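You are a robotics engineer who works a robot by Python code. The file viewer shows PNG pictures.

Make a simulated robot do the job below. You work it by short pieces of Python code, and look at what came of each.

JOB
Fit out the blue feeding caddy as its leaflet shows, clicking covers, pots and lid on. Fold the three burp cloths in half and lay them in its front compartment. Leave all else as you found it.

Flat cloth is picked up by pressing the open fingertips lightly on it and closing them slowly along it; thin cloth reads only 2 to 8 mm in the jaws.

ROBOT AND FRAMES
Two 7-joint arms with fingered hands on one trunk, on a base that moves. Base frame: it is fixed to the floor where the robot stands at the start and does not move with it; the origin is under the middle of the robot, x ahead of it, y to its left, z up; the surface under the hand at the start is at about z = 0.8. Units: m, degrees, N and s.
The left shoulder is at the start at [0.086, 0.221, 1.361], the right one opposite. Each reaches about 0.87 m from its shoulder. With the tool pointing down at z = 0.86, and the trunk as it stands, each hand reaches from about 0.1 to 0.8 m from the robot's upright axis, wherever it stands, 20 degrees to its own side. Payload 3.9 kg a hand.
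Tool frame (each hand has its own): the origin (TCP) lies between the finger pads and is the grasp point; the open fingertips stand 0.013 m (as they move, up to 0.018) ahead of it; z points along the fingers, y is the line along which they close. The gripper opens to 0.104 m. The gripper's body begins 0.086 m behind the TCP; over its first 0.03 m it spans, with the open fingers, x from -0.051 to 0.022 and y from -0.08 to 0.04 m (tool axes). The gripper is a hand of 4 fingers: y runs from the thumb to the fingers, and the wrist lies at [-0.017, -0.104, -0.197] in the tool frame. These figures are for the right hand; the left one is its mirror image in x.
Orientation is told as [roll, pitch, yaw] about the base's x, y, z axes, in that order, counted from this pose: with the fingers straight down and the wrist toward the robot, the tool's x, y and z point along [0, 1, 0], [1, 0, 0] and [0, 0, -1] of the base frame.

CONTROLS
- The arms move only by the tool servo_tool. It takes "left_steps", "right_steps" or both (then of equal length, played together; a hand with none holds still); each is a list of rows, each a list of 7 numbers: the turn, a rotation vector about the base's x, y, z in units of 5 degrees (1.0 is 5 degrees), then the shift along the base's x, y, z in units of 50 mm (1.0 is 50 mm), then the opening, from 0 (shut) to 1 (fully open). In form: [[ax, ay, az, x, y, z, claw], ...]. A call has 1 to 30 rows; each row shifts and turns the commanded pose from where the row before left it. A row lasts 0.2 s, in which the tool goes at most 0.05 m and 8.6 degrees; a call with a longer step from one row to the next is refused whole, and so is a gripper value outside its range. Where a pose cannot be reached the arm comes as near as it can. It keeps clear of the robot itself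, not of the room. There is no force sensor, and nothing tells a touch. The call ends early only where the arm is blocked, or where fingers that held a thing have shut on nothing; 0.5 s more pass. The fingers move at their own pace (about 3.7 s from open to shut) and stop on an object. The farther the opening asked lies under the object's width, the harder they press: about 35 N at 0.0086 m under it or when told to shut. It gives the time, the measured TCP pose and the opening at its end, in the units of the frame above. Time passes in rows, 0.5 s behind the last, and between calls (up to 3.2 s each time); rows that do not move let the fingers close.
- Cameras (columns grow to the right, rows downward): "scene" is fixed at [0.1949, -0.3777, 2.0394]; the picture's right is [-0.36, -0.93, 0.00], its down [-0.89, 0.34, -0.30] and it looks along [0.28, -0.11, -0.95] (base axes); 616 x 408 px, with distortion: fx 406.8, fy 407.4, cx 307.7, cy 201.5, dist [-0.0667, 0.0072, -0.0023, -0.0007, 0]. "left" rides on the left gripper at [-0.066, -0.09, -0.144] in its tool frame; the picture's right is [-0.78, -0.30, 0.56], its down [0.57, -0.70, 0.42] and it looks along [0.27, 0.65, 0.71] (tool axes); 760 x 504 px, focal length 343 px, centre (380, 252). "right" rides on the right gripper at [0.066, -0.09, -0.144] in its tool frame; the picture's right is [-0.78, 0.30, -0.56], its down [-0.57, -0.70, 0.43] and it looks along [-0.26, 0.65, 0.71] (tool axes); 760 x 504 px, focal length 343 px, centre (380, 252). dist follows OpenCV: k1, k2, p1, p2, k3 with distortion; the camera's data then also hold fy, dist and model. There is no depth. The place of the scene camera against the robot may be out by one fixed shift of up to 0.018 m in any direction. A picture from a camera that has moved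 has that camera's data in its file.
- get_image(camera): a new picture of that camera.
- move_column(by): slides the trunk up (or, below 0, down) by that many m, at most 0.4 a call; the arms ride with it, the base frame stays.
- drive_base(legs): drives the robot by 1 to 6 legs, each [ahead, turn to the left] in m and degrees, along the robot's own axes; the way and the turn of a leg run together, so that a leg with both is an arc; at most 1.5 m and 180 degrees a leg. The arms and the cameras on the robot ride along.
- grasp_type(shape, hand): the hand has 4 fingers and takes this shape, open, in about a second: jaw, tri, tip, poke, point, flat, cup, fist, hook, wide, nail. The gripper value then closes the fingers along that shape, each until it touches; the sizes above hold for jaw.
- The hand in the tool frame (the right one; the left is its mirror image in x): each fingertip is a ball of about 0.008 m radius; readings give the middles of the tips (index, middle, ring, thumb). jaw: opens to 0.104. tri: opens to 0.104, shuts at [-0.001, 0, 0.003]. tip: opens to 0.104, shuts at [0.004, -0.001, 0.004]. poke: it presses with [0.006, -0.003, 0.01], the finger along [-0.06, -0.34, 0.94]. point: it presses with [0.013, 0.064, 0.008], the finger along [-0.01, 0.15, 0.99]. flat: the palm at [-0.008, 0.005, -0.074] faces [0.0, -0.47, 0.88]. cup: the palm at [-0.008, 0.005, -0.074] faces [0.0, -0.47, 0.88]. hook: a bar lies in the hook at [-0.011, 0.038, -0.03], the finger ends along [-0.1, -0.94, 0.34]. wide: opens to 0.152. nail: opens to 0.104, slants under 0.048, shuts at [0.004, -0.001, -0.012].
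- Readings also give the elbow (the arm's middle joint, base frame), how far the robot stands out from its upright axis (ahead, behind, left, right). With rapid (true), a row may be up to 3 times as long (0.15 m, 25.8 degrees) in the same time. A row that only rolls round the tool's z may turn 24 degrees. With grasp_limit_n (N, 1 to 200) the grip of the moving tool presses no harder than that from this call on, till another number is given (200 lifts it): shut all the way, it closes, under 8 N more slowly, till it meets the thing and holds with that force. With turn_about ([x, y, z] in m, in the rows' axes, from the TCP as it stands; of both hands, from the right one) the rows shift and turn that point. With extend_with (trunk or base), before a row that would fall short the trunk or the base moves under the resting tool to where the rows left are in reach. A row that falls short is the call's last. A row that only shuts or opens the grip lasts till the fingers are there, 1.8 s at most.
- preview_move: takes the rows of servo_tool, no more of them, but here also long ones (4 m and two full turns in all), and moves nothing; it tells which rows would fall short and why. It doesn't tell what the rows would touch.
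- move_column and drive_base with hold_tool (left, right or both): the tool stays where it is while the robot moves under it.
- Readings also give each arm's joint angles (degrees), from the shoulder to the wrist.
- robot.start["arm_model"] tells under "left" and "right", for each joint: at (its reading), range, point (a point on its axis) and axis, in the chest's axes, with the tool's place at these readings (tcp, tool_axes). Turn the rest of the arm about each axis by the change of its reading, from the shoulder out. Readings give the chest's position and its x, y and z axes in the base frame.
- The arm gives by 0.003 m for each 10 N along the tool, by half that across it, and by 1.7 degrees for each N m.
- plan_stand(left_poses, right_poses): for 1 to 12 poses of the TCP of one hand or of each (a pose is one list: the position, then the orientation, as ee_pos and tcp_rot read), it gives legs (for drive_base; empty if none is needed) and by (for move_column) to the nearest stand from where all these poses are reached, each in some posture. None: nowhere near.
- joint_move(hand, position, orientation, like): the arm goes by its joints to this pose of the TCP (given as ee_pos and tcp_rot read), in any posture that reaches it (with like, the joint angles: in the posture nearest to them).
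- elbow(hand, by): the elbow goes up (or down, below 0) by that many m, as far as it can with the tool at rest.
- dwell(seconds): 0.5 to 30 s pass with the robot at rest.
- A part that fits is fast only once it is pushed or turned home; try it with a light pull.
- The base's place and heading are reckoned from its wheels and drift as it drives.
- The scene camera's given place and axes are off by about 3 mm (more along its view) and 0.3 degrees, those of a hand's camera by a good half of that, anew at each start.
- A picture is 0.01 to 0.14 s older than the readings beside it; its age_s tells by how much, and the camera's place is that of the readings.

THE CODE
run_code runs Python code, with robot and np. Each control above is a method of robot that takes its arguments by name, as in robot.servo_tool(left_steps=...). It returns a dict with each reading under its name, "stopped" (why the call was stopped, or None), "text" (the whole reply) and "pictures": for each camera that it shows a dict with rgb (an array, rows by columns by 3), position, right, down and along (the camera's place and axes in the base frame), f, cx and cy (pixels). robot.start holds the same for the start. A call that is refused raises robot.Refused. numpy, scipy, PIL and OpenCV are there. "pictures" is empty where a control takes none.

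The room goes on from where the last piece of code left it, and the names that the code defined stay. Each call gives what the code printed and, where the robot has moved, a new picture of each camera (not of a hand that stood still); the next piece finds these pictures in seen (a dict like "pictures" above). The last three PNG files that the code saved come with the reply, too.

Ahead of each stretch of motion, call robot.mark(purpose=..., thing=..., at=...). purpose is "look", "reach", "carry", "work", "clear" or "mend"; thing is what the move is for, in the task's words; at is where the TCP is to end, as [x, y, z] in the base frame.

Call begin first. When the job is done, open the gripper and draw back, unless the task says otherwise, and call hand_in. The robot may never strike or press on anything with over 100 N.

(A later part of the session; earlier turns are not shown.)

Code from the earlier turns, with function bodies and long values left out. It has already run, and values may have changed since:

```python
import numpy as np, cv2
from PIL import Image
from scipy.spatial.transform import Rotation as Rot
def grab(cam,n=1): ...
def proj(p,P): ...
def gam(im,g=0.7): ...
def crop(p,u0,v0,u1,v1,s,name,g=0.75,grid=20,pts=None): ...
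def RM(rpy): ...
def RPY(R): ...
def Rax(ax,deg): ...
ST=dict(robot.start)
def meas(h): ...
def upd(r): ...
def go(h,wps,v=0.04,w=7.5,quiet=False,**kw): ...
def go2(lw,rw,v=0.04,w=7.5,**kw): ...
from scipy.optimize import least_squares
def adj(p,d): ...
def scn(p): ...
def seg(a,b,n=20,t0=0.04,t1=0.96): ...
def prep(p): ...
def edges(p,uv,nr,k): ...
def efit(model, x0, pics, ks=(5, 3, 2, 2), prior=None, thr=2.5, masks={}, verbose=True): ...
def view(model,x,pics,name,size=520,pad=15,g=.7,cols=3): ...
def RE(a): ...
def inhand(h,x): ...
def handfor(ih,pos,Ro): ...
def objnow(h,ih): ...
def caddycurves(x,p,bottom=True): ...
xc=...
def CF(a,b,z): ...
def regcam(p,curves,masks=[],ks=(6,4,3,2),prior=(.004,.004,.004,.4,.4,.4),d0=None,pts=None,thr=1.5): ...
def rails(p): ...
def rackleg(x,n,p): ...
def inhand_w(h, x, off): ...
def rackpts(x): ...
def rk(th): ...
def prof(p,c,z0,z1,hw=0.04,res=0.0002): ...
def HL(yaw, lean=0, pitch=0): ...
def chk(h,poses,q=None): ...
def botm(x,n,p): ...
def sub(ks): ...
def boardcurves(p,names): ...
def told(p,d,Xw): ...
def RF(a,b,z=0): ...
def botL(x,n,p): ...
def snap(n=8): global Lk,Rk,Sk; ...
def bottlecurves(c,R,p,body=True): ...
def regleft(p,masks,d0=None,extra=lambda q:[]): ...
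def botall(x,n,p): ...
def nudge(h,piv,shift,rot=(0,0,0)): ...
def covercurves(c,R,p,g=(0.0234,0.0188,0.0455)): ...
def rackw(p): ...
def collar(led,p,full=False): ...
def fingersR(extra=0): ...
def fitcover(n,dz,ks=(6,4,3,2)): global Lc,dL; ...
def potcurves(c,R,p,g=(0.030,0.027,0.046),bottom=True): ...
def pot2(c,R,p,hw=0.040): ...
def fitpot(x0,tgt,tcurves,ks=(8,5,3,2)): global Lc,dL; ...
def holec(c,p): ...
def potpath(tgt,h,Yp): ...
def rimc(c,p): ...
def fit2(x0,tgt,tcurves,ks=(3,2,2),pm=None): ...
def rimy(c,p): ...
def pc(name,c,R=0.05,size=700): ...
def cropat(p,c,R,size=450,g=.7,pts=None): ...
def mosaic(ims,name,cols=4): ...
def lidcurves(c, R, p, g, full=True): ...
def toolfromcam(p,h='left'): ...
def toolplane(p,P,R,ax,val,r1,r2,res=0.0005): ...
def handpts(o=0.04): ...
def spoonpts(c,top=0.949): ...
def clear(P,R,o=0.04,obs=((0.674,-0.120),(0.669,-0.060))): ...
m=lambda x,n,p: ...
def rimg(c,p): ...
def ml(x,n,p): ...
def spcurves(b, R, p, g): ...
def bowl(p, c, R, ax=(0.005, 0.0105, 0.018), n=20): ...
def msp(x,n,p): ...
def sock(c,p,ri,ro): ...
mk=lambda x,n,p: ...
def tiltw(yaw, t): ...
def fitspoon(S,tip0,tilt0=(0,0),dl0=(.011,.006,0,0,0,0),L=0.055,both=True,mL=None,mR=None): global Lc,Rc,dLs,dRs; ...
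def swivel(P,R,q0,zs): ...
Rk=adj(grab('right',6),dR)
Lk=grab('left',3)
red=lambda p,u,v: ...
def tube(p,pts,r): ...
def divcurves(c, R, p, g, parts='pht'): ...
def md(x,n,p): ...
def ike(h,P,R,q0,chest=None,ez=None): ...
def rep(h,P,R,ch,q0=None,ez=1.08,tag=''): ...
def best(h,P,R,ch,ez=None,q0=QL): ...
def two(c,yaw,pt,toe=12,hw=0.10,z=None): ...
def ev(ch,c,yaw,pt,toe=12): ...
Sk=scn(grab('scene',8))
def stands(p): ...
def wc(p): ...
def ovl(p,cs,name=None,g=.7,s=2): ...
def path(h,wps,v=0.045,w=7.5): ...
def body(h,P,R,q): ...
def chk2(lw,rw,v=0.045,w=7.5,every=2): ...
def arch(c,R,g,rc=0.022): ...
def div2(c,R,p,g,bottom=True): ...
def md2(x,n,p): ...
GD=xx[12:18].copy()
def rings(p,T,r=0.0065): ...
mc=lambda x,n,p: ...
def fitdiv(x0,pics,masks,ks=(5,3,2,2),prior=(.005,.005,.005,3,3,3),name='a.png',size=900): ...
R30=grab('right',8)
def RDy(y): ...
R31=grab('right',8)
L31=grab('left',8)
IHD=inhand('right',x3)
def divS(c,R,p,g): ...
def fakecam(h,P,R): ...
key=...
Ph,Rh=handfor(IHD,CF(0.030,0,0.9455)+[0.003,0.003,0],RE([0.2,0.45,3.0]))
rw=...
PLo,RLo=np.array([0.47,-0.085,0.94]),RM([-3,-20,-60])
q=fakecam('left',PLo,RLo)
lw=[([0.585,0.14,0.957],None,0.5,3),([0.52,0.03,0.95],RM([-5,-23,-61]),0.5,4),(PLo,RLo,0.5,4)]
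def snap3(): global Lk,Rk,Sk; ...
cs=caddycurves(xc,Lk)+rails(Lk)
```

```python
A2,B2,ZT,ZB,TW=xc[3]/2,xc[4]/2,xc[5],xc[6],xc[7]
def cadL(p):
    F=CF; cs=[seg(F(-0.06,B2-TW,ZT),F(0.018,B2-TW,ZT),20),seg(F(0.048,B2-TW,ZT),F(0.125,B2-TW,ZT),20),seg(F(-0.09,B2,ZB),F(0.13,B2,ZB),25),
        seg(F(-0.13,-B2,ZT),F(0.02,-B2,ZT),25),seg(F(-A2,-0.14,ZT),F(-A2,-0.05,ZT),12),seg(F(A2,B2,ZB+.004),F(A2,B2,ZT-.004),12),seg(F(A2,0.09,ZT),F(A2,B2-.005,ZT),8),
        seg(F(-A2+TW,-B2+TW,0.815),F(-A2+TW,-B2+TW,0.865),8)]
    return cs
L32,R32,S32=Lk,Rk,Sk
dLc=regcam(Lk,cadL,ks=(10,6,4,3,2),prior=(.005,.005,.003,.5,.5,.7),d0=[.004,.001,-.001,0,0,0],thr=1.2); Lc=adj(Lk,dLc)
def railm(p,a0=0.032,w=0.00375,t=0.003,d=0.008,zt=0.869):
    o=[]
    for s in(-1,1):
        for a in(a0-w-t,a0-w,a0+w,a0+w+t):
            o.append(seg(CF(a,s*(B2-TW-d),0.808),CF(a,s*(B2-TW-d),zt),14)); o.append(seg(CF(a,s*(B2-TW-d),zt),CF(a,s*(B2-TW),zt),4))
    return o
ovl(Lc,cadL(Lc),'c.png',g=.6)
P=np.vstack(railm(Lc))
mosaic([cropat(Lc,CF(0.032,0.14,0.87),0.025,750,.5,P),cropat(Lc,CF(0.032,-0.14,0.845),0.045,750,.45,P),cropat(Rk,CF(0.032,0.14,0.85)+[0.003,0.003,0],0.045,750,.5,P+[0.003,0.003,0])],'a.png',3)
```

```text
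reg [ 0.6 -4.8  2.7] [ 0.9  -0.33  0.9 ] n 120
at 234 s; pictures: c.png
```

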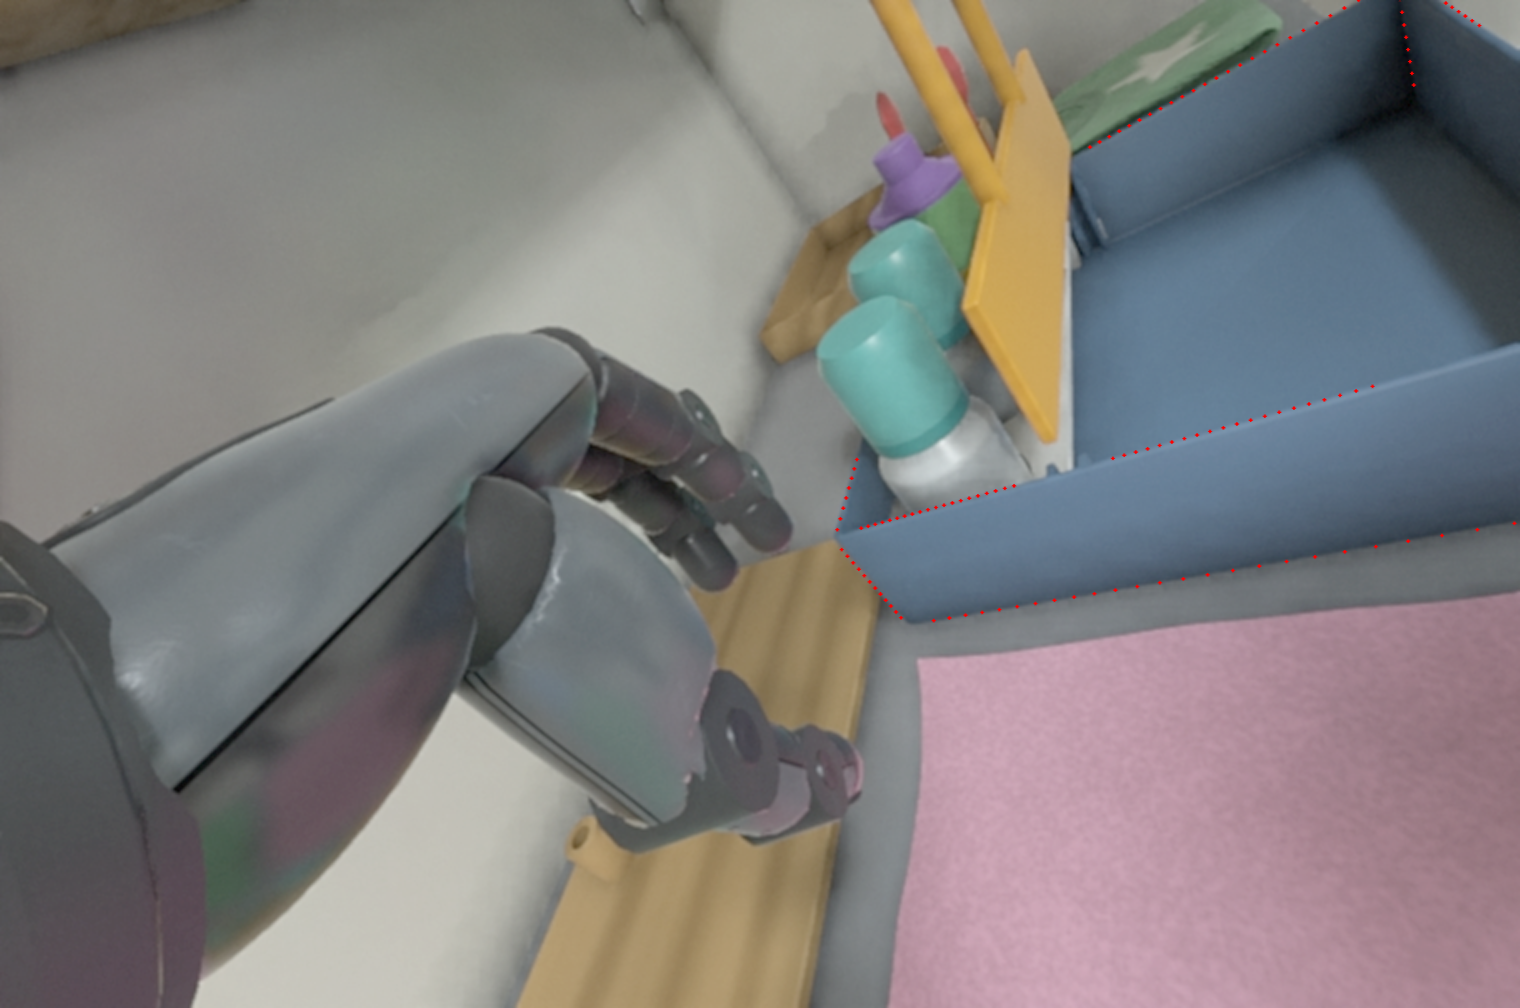

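```python
mosaic([cropat(Lc,CF(0.032,0.14,0.87),0.025,750,.5,P),cropat(Lc,CF(0.032,-0.14,0.845),0.045,750,.45,P),cropat(Rk,CF(0.032,0.14,0.85)+[0.003,0.003,0],0.045,750,.5,P+[0.003,0.003,0])],'b.png',2)
def divL(c,R,p,g):
    L,H,t,w,r,hb=g; W=lambda a,b,z:np.array(c)+R@[a,b,z]
    cs=[seg(W(t,L,-0.004),W(t,L,-H+0.004),14),seg(W(t,0.075,0),W(t,L-.005,0),10),seg(W(-t,-L+.005,-H),W(-t,L-.005,-H),30),seg(W(-t,-L,-0.004),W(-t,-L,-H+0.004),10),seg(W(t,-0.04,0),W(t,0.03,0),8),seg(W(t,-L+.005,0),W(t,-0.10,0),4),seg(W(-t*.6,L,-H),W(t*.6,L,-H),4)]
    for e in(-1,1): cs+=tube(p,seg(W(0,e*w,0.008),W(0,e*w,0.065 if e>0 else 0.04),10),r)
    return cs
MRH=np.array([[345,300],[372,240],[400,205],[460,168],[760,250],[760,504],[630,504],[560,410],[515,345],[455,402],[432,413],[375,400],[340,370],[338,325]])
def rel(x):
    R=RE(x[3:6]); M=Rax([0,0,1],xc[2]); o=CF(0.032,0,0)
    for nm,e in(('left',1),('right',-1)): print('  ',nm,'bottom corner a,b,z',((M.T@(x[:3]+R@[0,e*GD[0],-GD[1]]-o)-[0,e*GD[0],ZT])*1000).round(1))
    print('   rot',Rot.from_matrix(M.T@R).as_euler('xyz',degrees=True).round(2))
xr=fitdiv(objnow('right',IHD),dict(R=Rk),dict(R=[MRH]),ks=(6,3,2,2),name=None); print('own',xr)
mL=lambda x,n,p: divL(x[:3],RE(x[3:6]),p,GD) if n=='L' else divS(x[:3],RE(x[3:6]),p,GD)
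for pics in(dict(L=Lc),dict(S=Sk),dict(L=Lc,S=Sk)):
    xw=efit(mL,xr-[0.003,0.003,0,0,0,0],pics,ks=(6,4,3,2,2),prior=np.array([.005,.005,.002,.5,.7,1]),thr=2); print(xw); rel(xw)
view(mL,xw,dict(L=Lc,S=Sk),'a.png',size=900,pad=6)
```

```text
R 73 / 134 med 0.11 | 
own [ 0.4373 -0.3468  0.945   0.192   0.2537  1.2538]
L 110 / 120 med 0.23 | 
[ 0.4332 -0.3481  0.947   1.4838  1.1546  2.2022]
   left bottom corner a,b,z [-2.3  2.5 17.6]
   right bottom corner a,b,z [-6.5  2.6 10.1]
   rot [ 1.48  1.15 -0.8 ]
S 48 / 48 med 0.01 | 
[ 0.4332 -0.3471  0.9454  0.1904  0.2781  1.5546]
   left bottom corner a,b,z [ 0.2  2.1 12.7]
   right bottom corner a,b,z [-7.1  2.2 11.7]
   rot [ 0.19  0.28 -1.45]
L 116 / 120 med 0.26 | S 48 / 48 med 0.22 | 
[ 0.4335 -0.3491  0.9466  1.4554  0.9879  2.1253]
   left bottom corner a,b,z [-1.7  1.4 17.1]
   right bottom corner a,b,z [-6.2  1.5  9.8]
   rot [ 1.46  0.99 -0.87]
at 234 s; pictures: b.png, a.png
```

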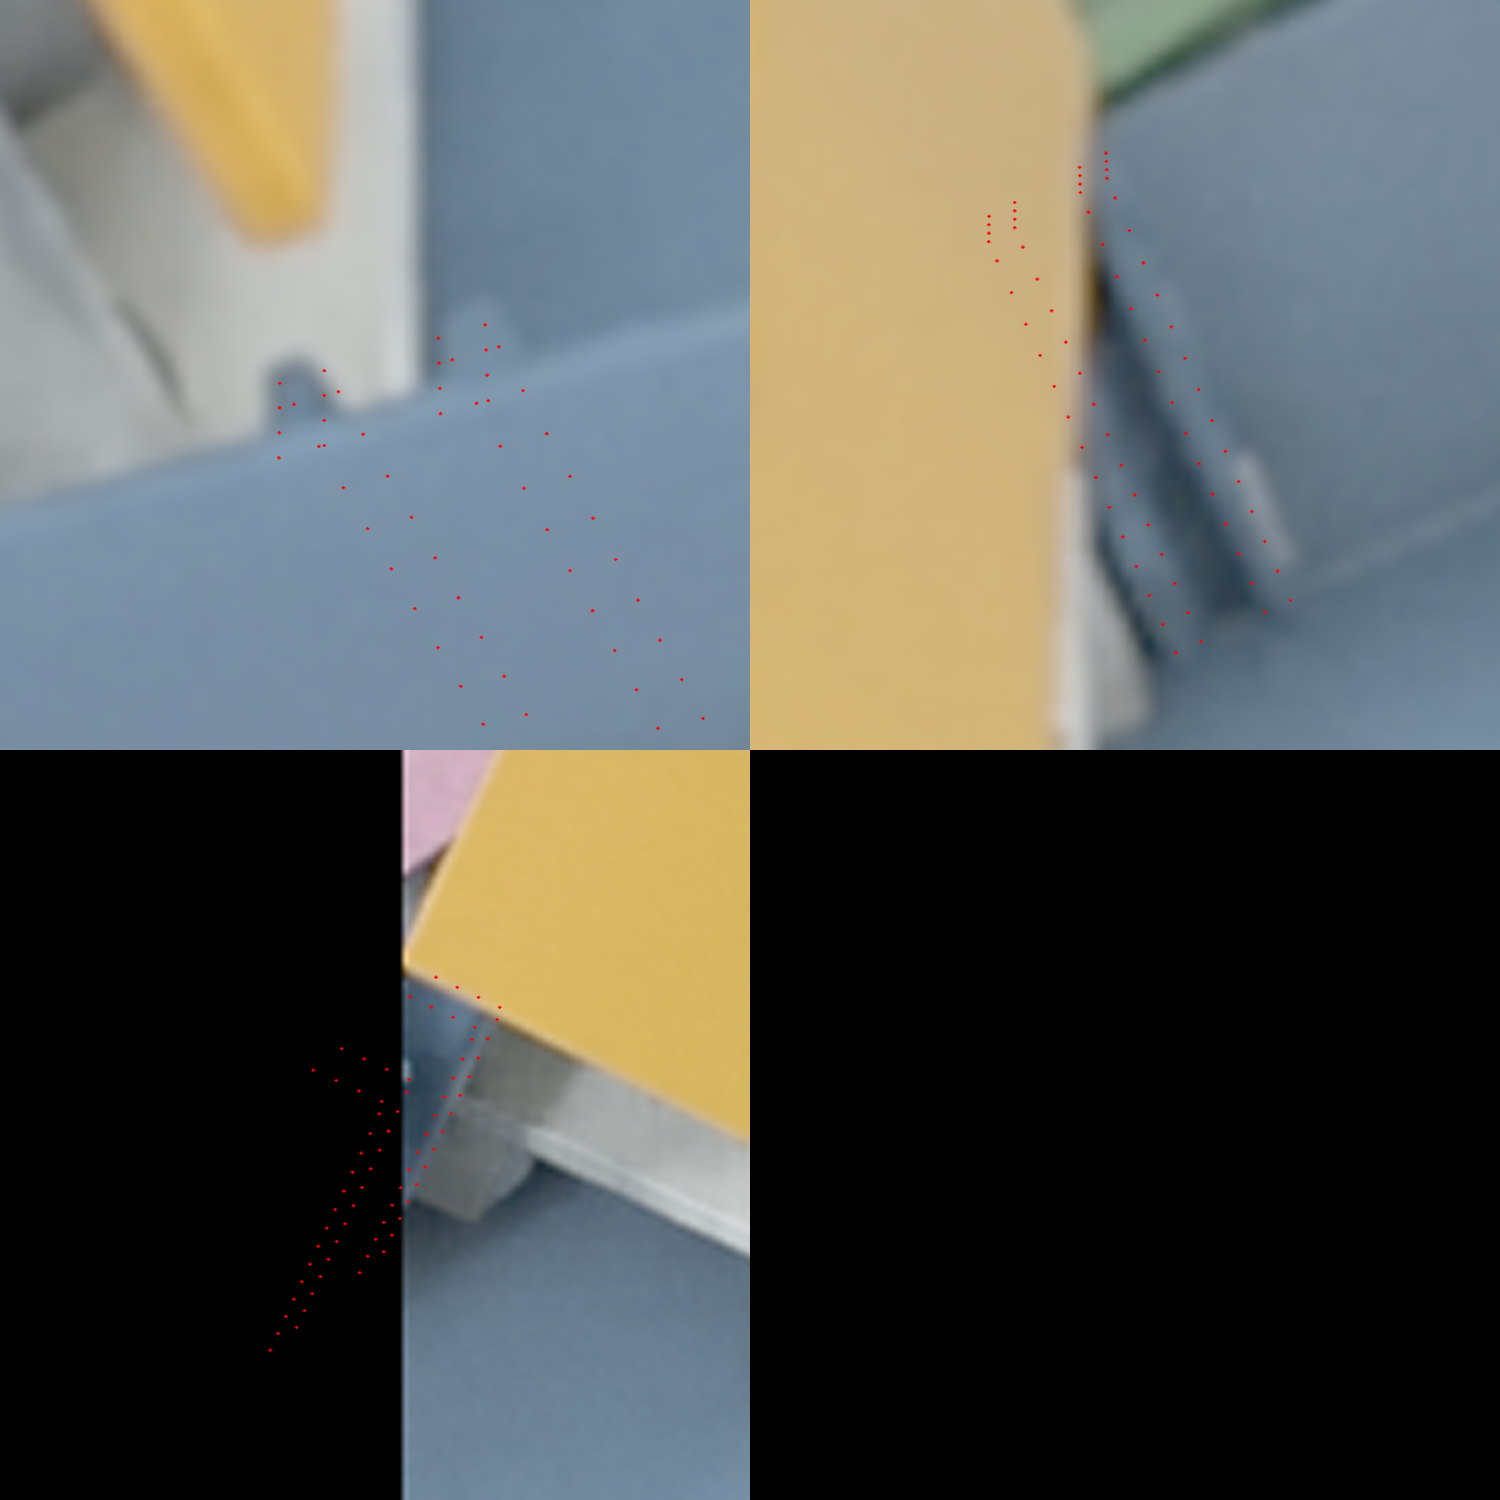

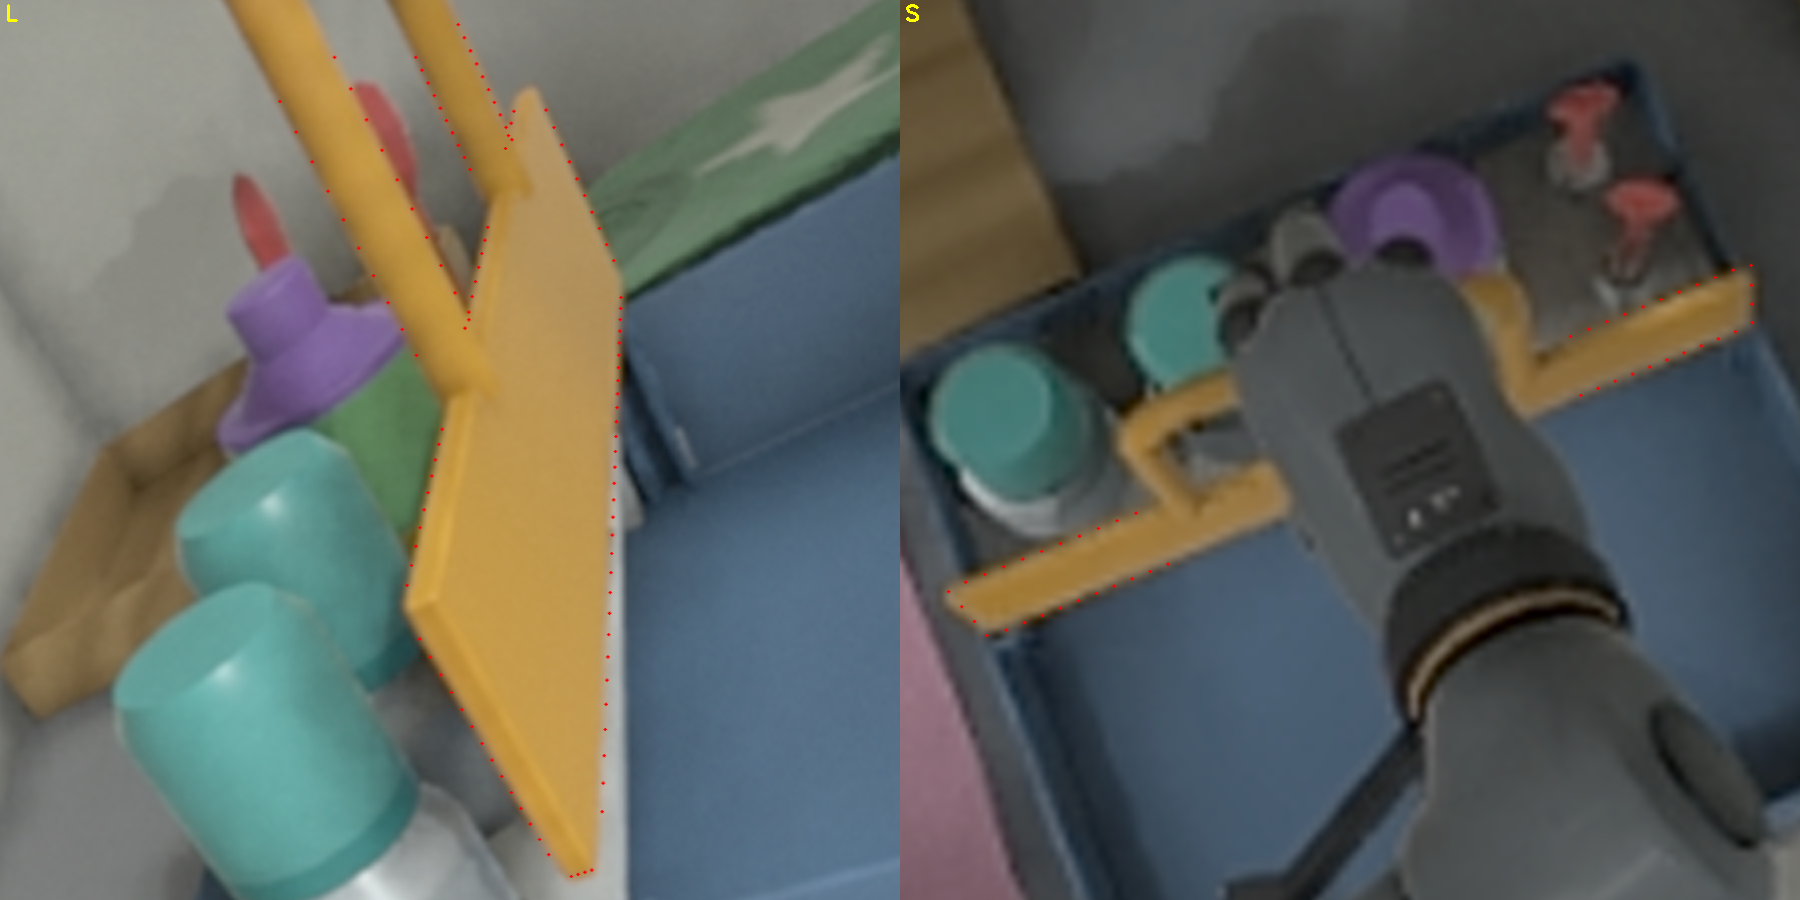

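```python
def cadcur(p,g,kind):
    B2,ZT,ZB,A2=g; F=CF
    if kind=='L':
        return [seg(F(-0.06,B2-TW,ZT),F(0.018,B2-TW,ZT),20),seg(F(0.048,B2-TW,ZT),F(0.125,B2-TW,ZT),20),seg(F(-0.09,B2,ZB),F(0.13,B2,ZB),25),
        seg(F(-0.13,-B2,ZT),F(0.02,-B2,ZT),25),seg(F(-A2,-0.14,ZT),F(-A2,-0.05,ZT),12),seg(F(A2,B2,ZB+.004),F(A2,B2,ZT-.004),12),seg(F(A2,0.09,ZT),F(A2,B2-.005,ZT),8),
        seg(F(-A2+TW,-B2+TW,0.815),F(-A2+TW,-B2+TW,0.865),8)]
    return [seg(F(-0.13,B2,ZT),F(0.015,B2,ZT),16),seg(F(0.06,B2,ZT),F(0.13,B2,ZT),8),seg(F(-0.10,-B2,ZT),F(0.015,-B2,ZT),16),seg(F(0.06,-B2,ZT),F(0.13,-B2,ZT),8)]
def joint(xr,xw0,d0,ks=(4,3,2,2),hideb=False):
    # x: divider pose(6), left camera(6), caddy sizes(4), scene shift y, half length
    pics=dict(L=Lk,S=Sk); x=np.r_[xw0[:3],xr[3]-0.25,xr[4]-0.3,xw0[5],d0,B2,ZT,ZB,A2,0,GD[0],GD[2]]; x0=x.copy(); x0[6:12]=[.002,.001,0,0,0,.6]
    pr=np.array([.005,.005,.0015,.25,.35,1.5,.005,.005,.003,.5,.5,.7,.0006,.001,.001,.001,.001,.0006,.0004])
    def cam(x,n): return adj(Lk,x[6:12]) if n=='L' else adj(Sk,[0,x[16],0,0,0,0])
    def cur(x,n):
        p=cam(x,n); g=GD.copy(); g[0]=x[17]; g[2]=x[18]; R=RE(x[3:6])
        return p,(divL(x[:3],R,p,g) if n=='L' else divS(x[:3],R,p,g))+cadcur(p,x[12:16],n)
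    for k in ks:
        data={}
        for n,p0 in pics.items():
            p,cs=cur(x,n); prep(p0); U=[];N=[]
            for c in cs:
                uv=proj(p,c); t=np.gradient(uv,axis=0); t/=np.linalg.norm(t,axis=1)[:,None]+1e-9; U.append(uv);N.append(np.stack([-t[:,1],t[:,0]],1))
            U=np.vstack(U);N=np.vstack(N); o,m=edges(p0,U,N,k if n=='L' else max(1.5,k/2)); data[n]=(U+o[:,None]*N,N,np.clip((m-1.3)/1.3,0,1))
        def f(x):
            r=[(x-x0)/pr*0.7]
            for n,(E,N,w) in data.items():
                p,cs=cur(x,n); r.append(w*((proj(p,np.vstack(cs))-E)*N).sum(1)*(0.6 if n=='L' else 1))
            return np.concatenate(r)
        x=least_squares(f,x,loss='cauchy',f_scale=0.7,x_scale='jac').x
    print('div',x[:6],'cam',x[6:12],'cad',x[12:16],x[16:]); M=Rax([0,0,1],xc[2]); R=RE(x[3:6]); E=[]
    for e in(1,-1): E.append(M.T@(x[:3]+R@[0,e*x[17],-GD[1]]-CF(0.032,0,0))-[0,e*x[17],x[13]]); print('  corner',e,(E[-1]*1000).round(1))
    return x,np.array(E),cur
xj,E,cur=joint(xr,xw,dLc,ks=(5,4,3,2,2))
p,cs=cur(xj,'L'); ovl(p,cs,'c.png',g=.6)
```

```text
div [ 0.4335 -0.3485  0.9469  1.5439  1.2598  1.9159] cam [ 0.0022 -0.0057  0.0025  0.9458 -0.1908  0.7431] cad [0.1476 0.8715 0.8035 0.136 ] [-0.0003  0.1446  0.0028]
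  corner 1 [-1.5  2.1 17.9]
  corner -1 [-7.1  2.2 10.1]
at 234 s; pictures: c.png
```

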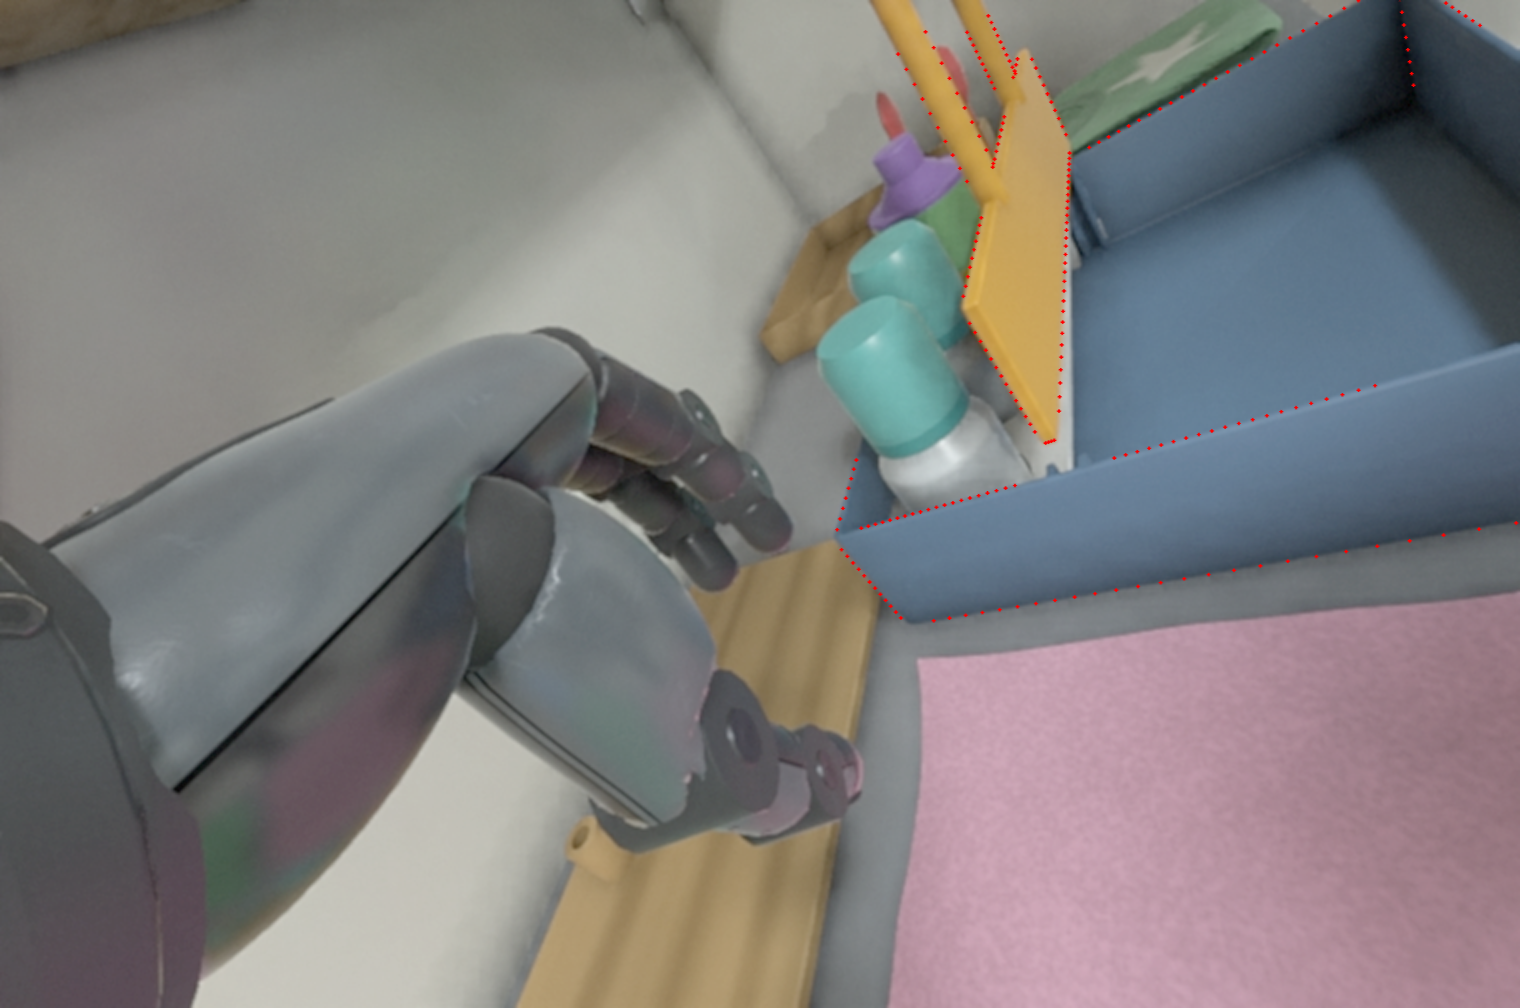

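```python
xr2=fitdiv(np.r_[xj[:3]+[0.003,0.003,0],xj[3:6]],dict(R=Rk),dict(R=[MRH]),ks=(8,5,3,2,2),name='a.png'); print('own',xr2,'expected',objnow('right',IHD))
I2=inhand('right',xr2); print(I2[0]+I2[1]@[0,0,GD[5]], IHD[0]+IHD[1]@[0,0,GD[5]], ST['right_fingertips'])
a=np.dstack([R30['rgb'][...,0],R31['rgb'][...,0],R32['rgb'][...,0]])[230:504,0:470]
Image.fromarray(cv2.resize(gam(a,.7),None,fx=3,fy=3,interpolation=cv2.INTER_CUBIC)).save('b.png')
```

```text
R 73 / 134 med 0.14 | 
own [ 0.4373 -0.3468  0.945   0.1739  0.268   1.2525] expected [ 0.4366 -0.3463  0.9452  0.2649  0.5664  2.7765]
[-0.0006  0.0002  0.0029] [-0.0002  0.0003  0.0028] [[0.007, 0.0105, 0.0041], [-0.0115, 0.0105, 0.0032], [-0.0301, -0.0041, -0.0648], [0.0009, -0.0125, 0.0035]]
at 234 s; pictures: a.png, b.png
```

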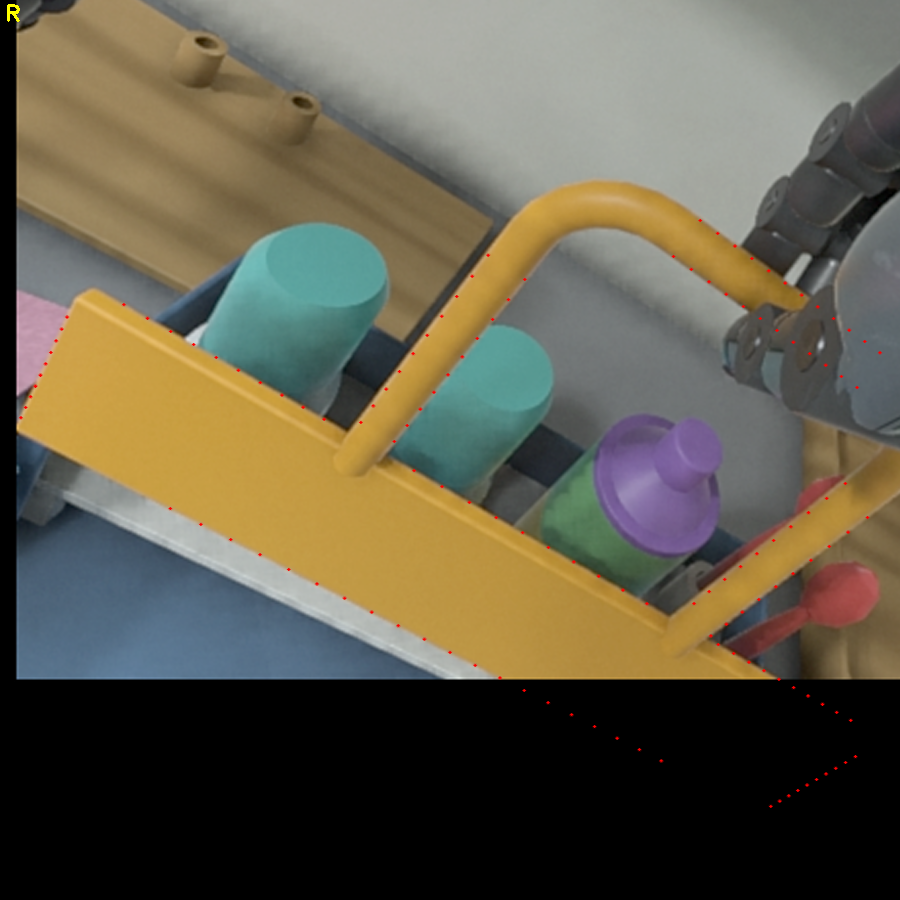

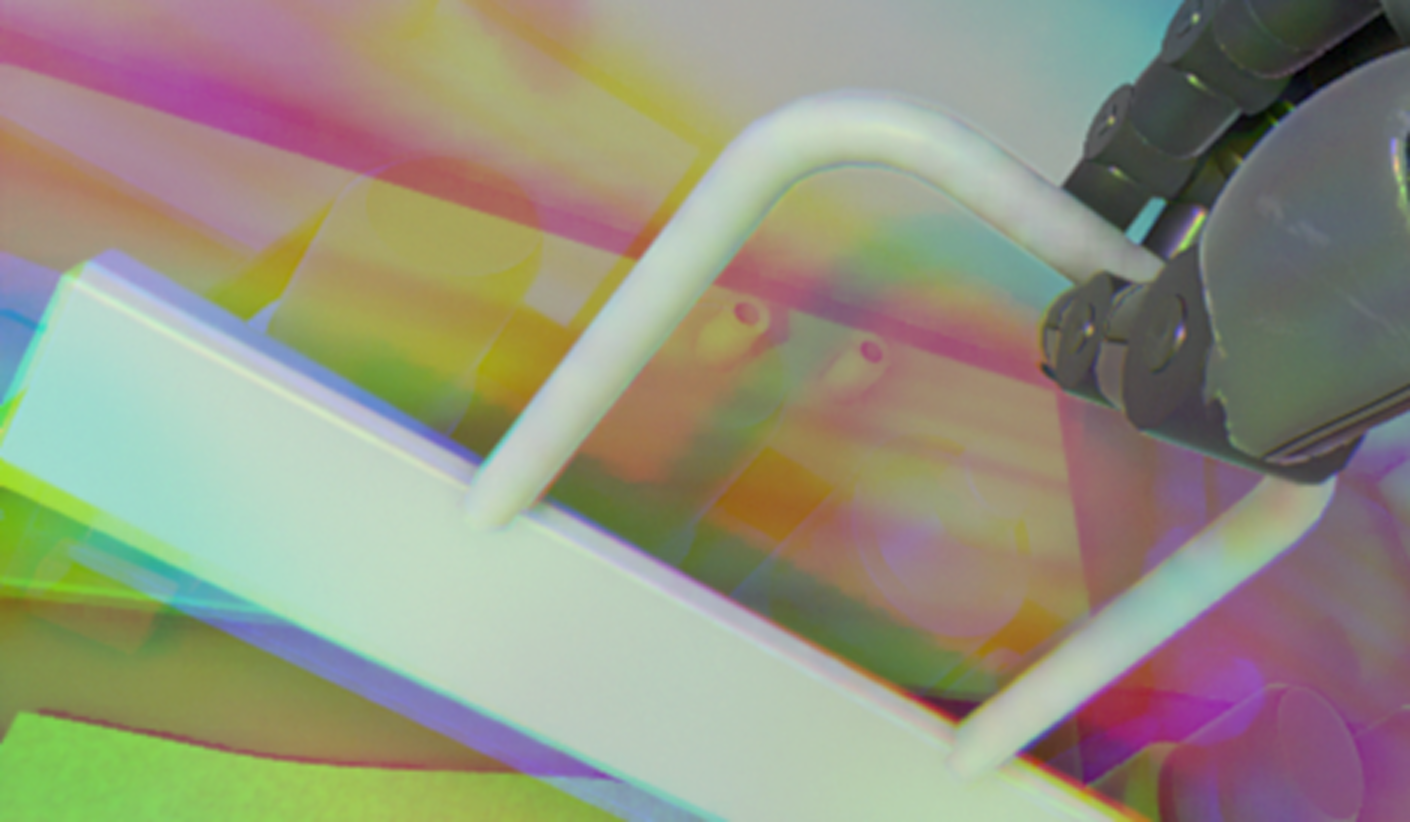

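```python
M=Rax([0,0,1],xc[2])
piv=xr2[:3]-[0,0,GD[1]]
Pn,Rn=nudge('right',piv,M@[0.0040,-0.002,-0.008],(0,-0.2,1.2))
r=go('right',[(Pn,Rn,0,3)])
snap3()
xr=fitdiv(objnow('right',I2),dict(R=Rk),dict(R=[MRH]),ks=(6,4,2,2),name=None); print('own',xr,'expected',objnow('right',I2))
Lc=adj(Lk,dLc)
xw=efit(mL,xr-[0.003,0.002,0,0,0,0],dict(S=Sk),ks=(4,3,2,2),prior=np.array([.005,.005,.001,.2,.3,1]),thr=2); rel(xw)
xw=efit(mL,xw+[0,0,0.001,1.2,0.7,0],dict(L=Lc),ks=(5,3,2,2),prior=np.array([.005,.005,.002,.5,.7,1]),thr=2); rel(xw)
mosaic([cropat(Lc,CF(0.032,0.14,0.87),0.025,750,.5),cropat(Lc,CF(0.032,-0.14,0.855),0.045,750,.45),cropat(Sk,CF(0.032,0.14,0.88),0.04,750,.5),cropat(Sk,CF(0.032,-0.14,0.88),0.04,750,.5)],'b.png',2)
```

```text
right pos [ 0.4399 -0.3495  1.0662] rot [-0.7, -26.5, 6.0] open 0.005 err [-0.5 -1.5 -0. ] angerr [-0.1  0.  -0. ] 
   q [17.0, 53.7, -12.0, 114.6, 41.4, -48.5, 19.6] elb [-0.0668, -0.4211, 1.077]
  stopped None t 235.2 chest [-0.1415, 0.0521, 1.2346] base [-0.1434, 0.0518, -12.0]
R 76 / 134 med 0.17 | 
own [ 0.4419 -0.3481  0.9372  0.7071 -0.3045  2.7584] expected [ 0.4415 -0.3499  0.9373  0.0122 -0.0418  2.6634]
S 48 / 48 med 0.01 | 
   left bottom corner a,b,z [1.6 0.5 5.9]
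   right bottom corner a,b,z [1.9 0.6 2.4]
   rot [ 0.7  -0.26  0.04]
L 114 / 120 med 0.23 | 
   left bottom corner a,b,z [ 0.9 -3.7  9.2]
   right bottom corner a,b,z [ 3.4 -3.5 -0.3]
   rot [1.89 0.24 0.5 ]
at 235 s; pictures: scene, right, b.png
```

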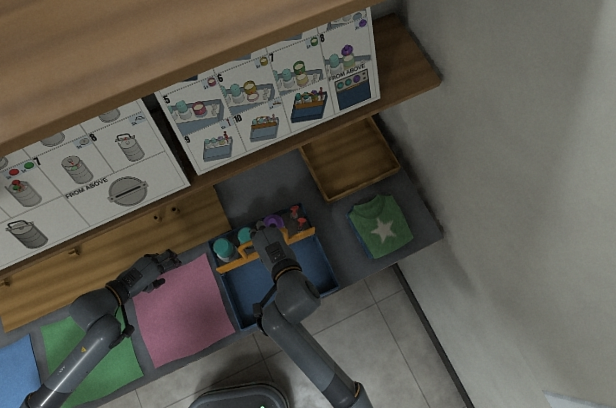

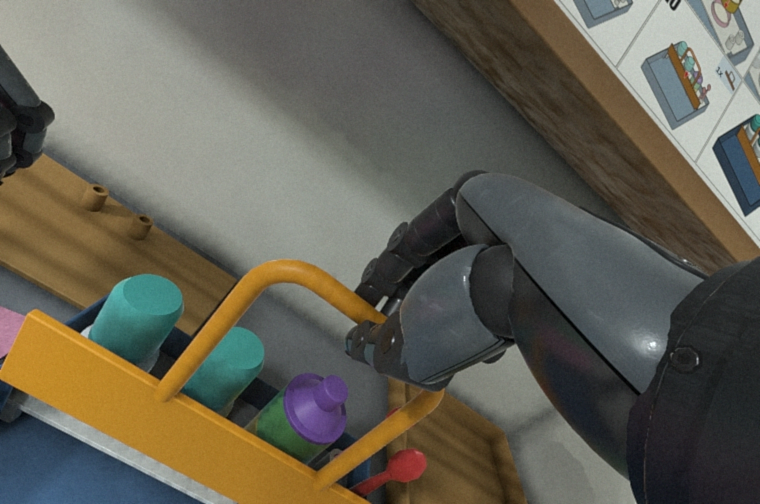

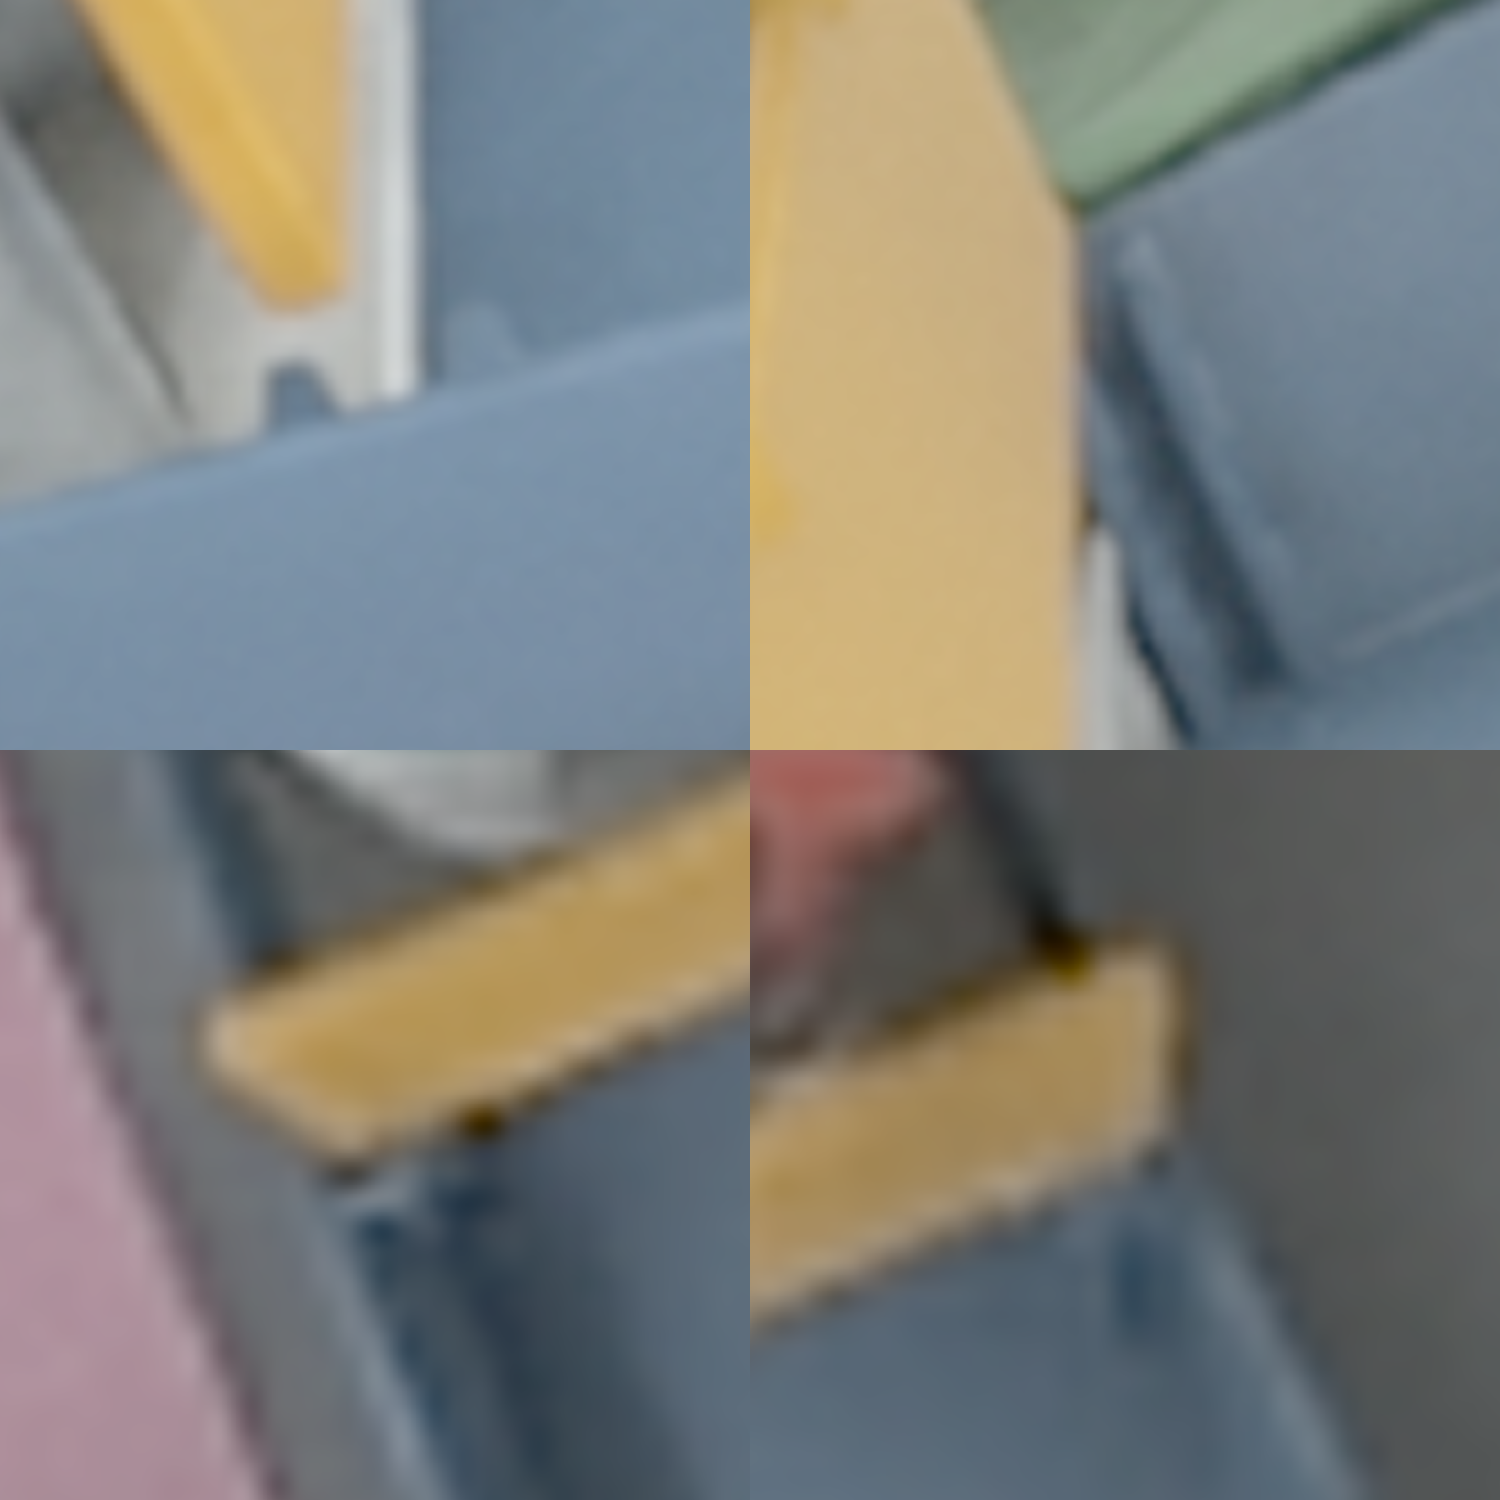

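```python
robot.mark(purpose='work',thing='orange divider',at=[0.439,-0.349,0.998])
P1=Pn+M@[-0.002,0.0015,0]
r=go('right',[(P1+[0,0,0.0005],Rn,0,1),(P1+[0,0,-0.004],Rn,0,2)])
def lookdiv():
    global xr,xw,Lc,I2
    snap3(); ex=objnow('right',I2)
    xr=fitdiv(ex,dict(R=Rk),dict(R=[MRH]),ks=(8,5,3,2),name=None); print('own',xr,'\n  change',(xr[:3]-ex[:3])*1000,xr[3:]-ex[3:]); I2=inhand('right',xr)
    Lc=adj(Lk,dLc)
    xw=efit(mL,xr-[0.003,0.002,0,0,0,0],dict(S=Sk),ks=(4,3,2,2),prior=np.array([.005,.005,.001,.2,.3,1]),thr=2); rel(xw)
    mosaic([cropat(Lc,CF(0.032,0.14,0.87),0.025,750,.5),cropat(Lc,CF(0.032,-0.14,0.855),0.045,750,.45),cropat(Sk,CF(0.032,0.14,0.88),0.04,750,.5),cropat(Sk,CF(0.032,-0.14,0.88),0.04,750,.5)],'b.png',2)
I2=inhand('right',xr) if False else I2
lookdiv()
```

```text
right pos [ 0.4375 -0.3478  1.0619] rot [-0.7, -26.4, 6.0] open 0.005 err [-0.8 -1.2 -0.3] angerr [-0.1  0.1 -0. ] 
   q [16.2, 53.4, -12.1, 115.1, 40.7, -48.2, 19.8] elb [-0.07, -0.42, 1.0748]
  stopped None t 236.3 chest [-0.1416, 0.0521, 1.2346] base [-0.1434, 0.0518, -12.0]
R 73 / 134 med 0.13 | 
own [ 0.4392 -0.3502  0.9329 -0.6281 -0.0963  3.4578] 
  change [ 0.3444 -1.8917 -0.1258] [-0.6345 -0.1543  0.7945]
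S 47 / 48 med 0.00 | 
   left bottom corner a,b,z [-2.3 -3.4 -1.9]
   right bottom corner a,b,z [ 1.1 -3.3  1.3]
   rot [-0.63 -0.07  0.68]
at 236 s; pictures: scene, right, b.png
```

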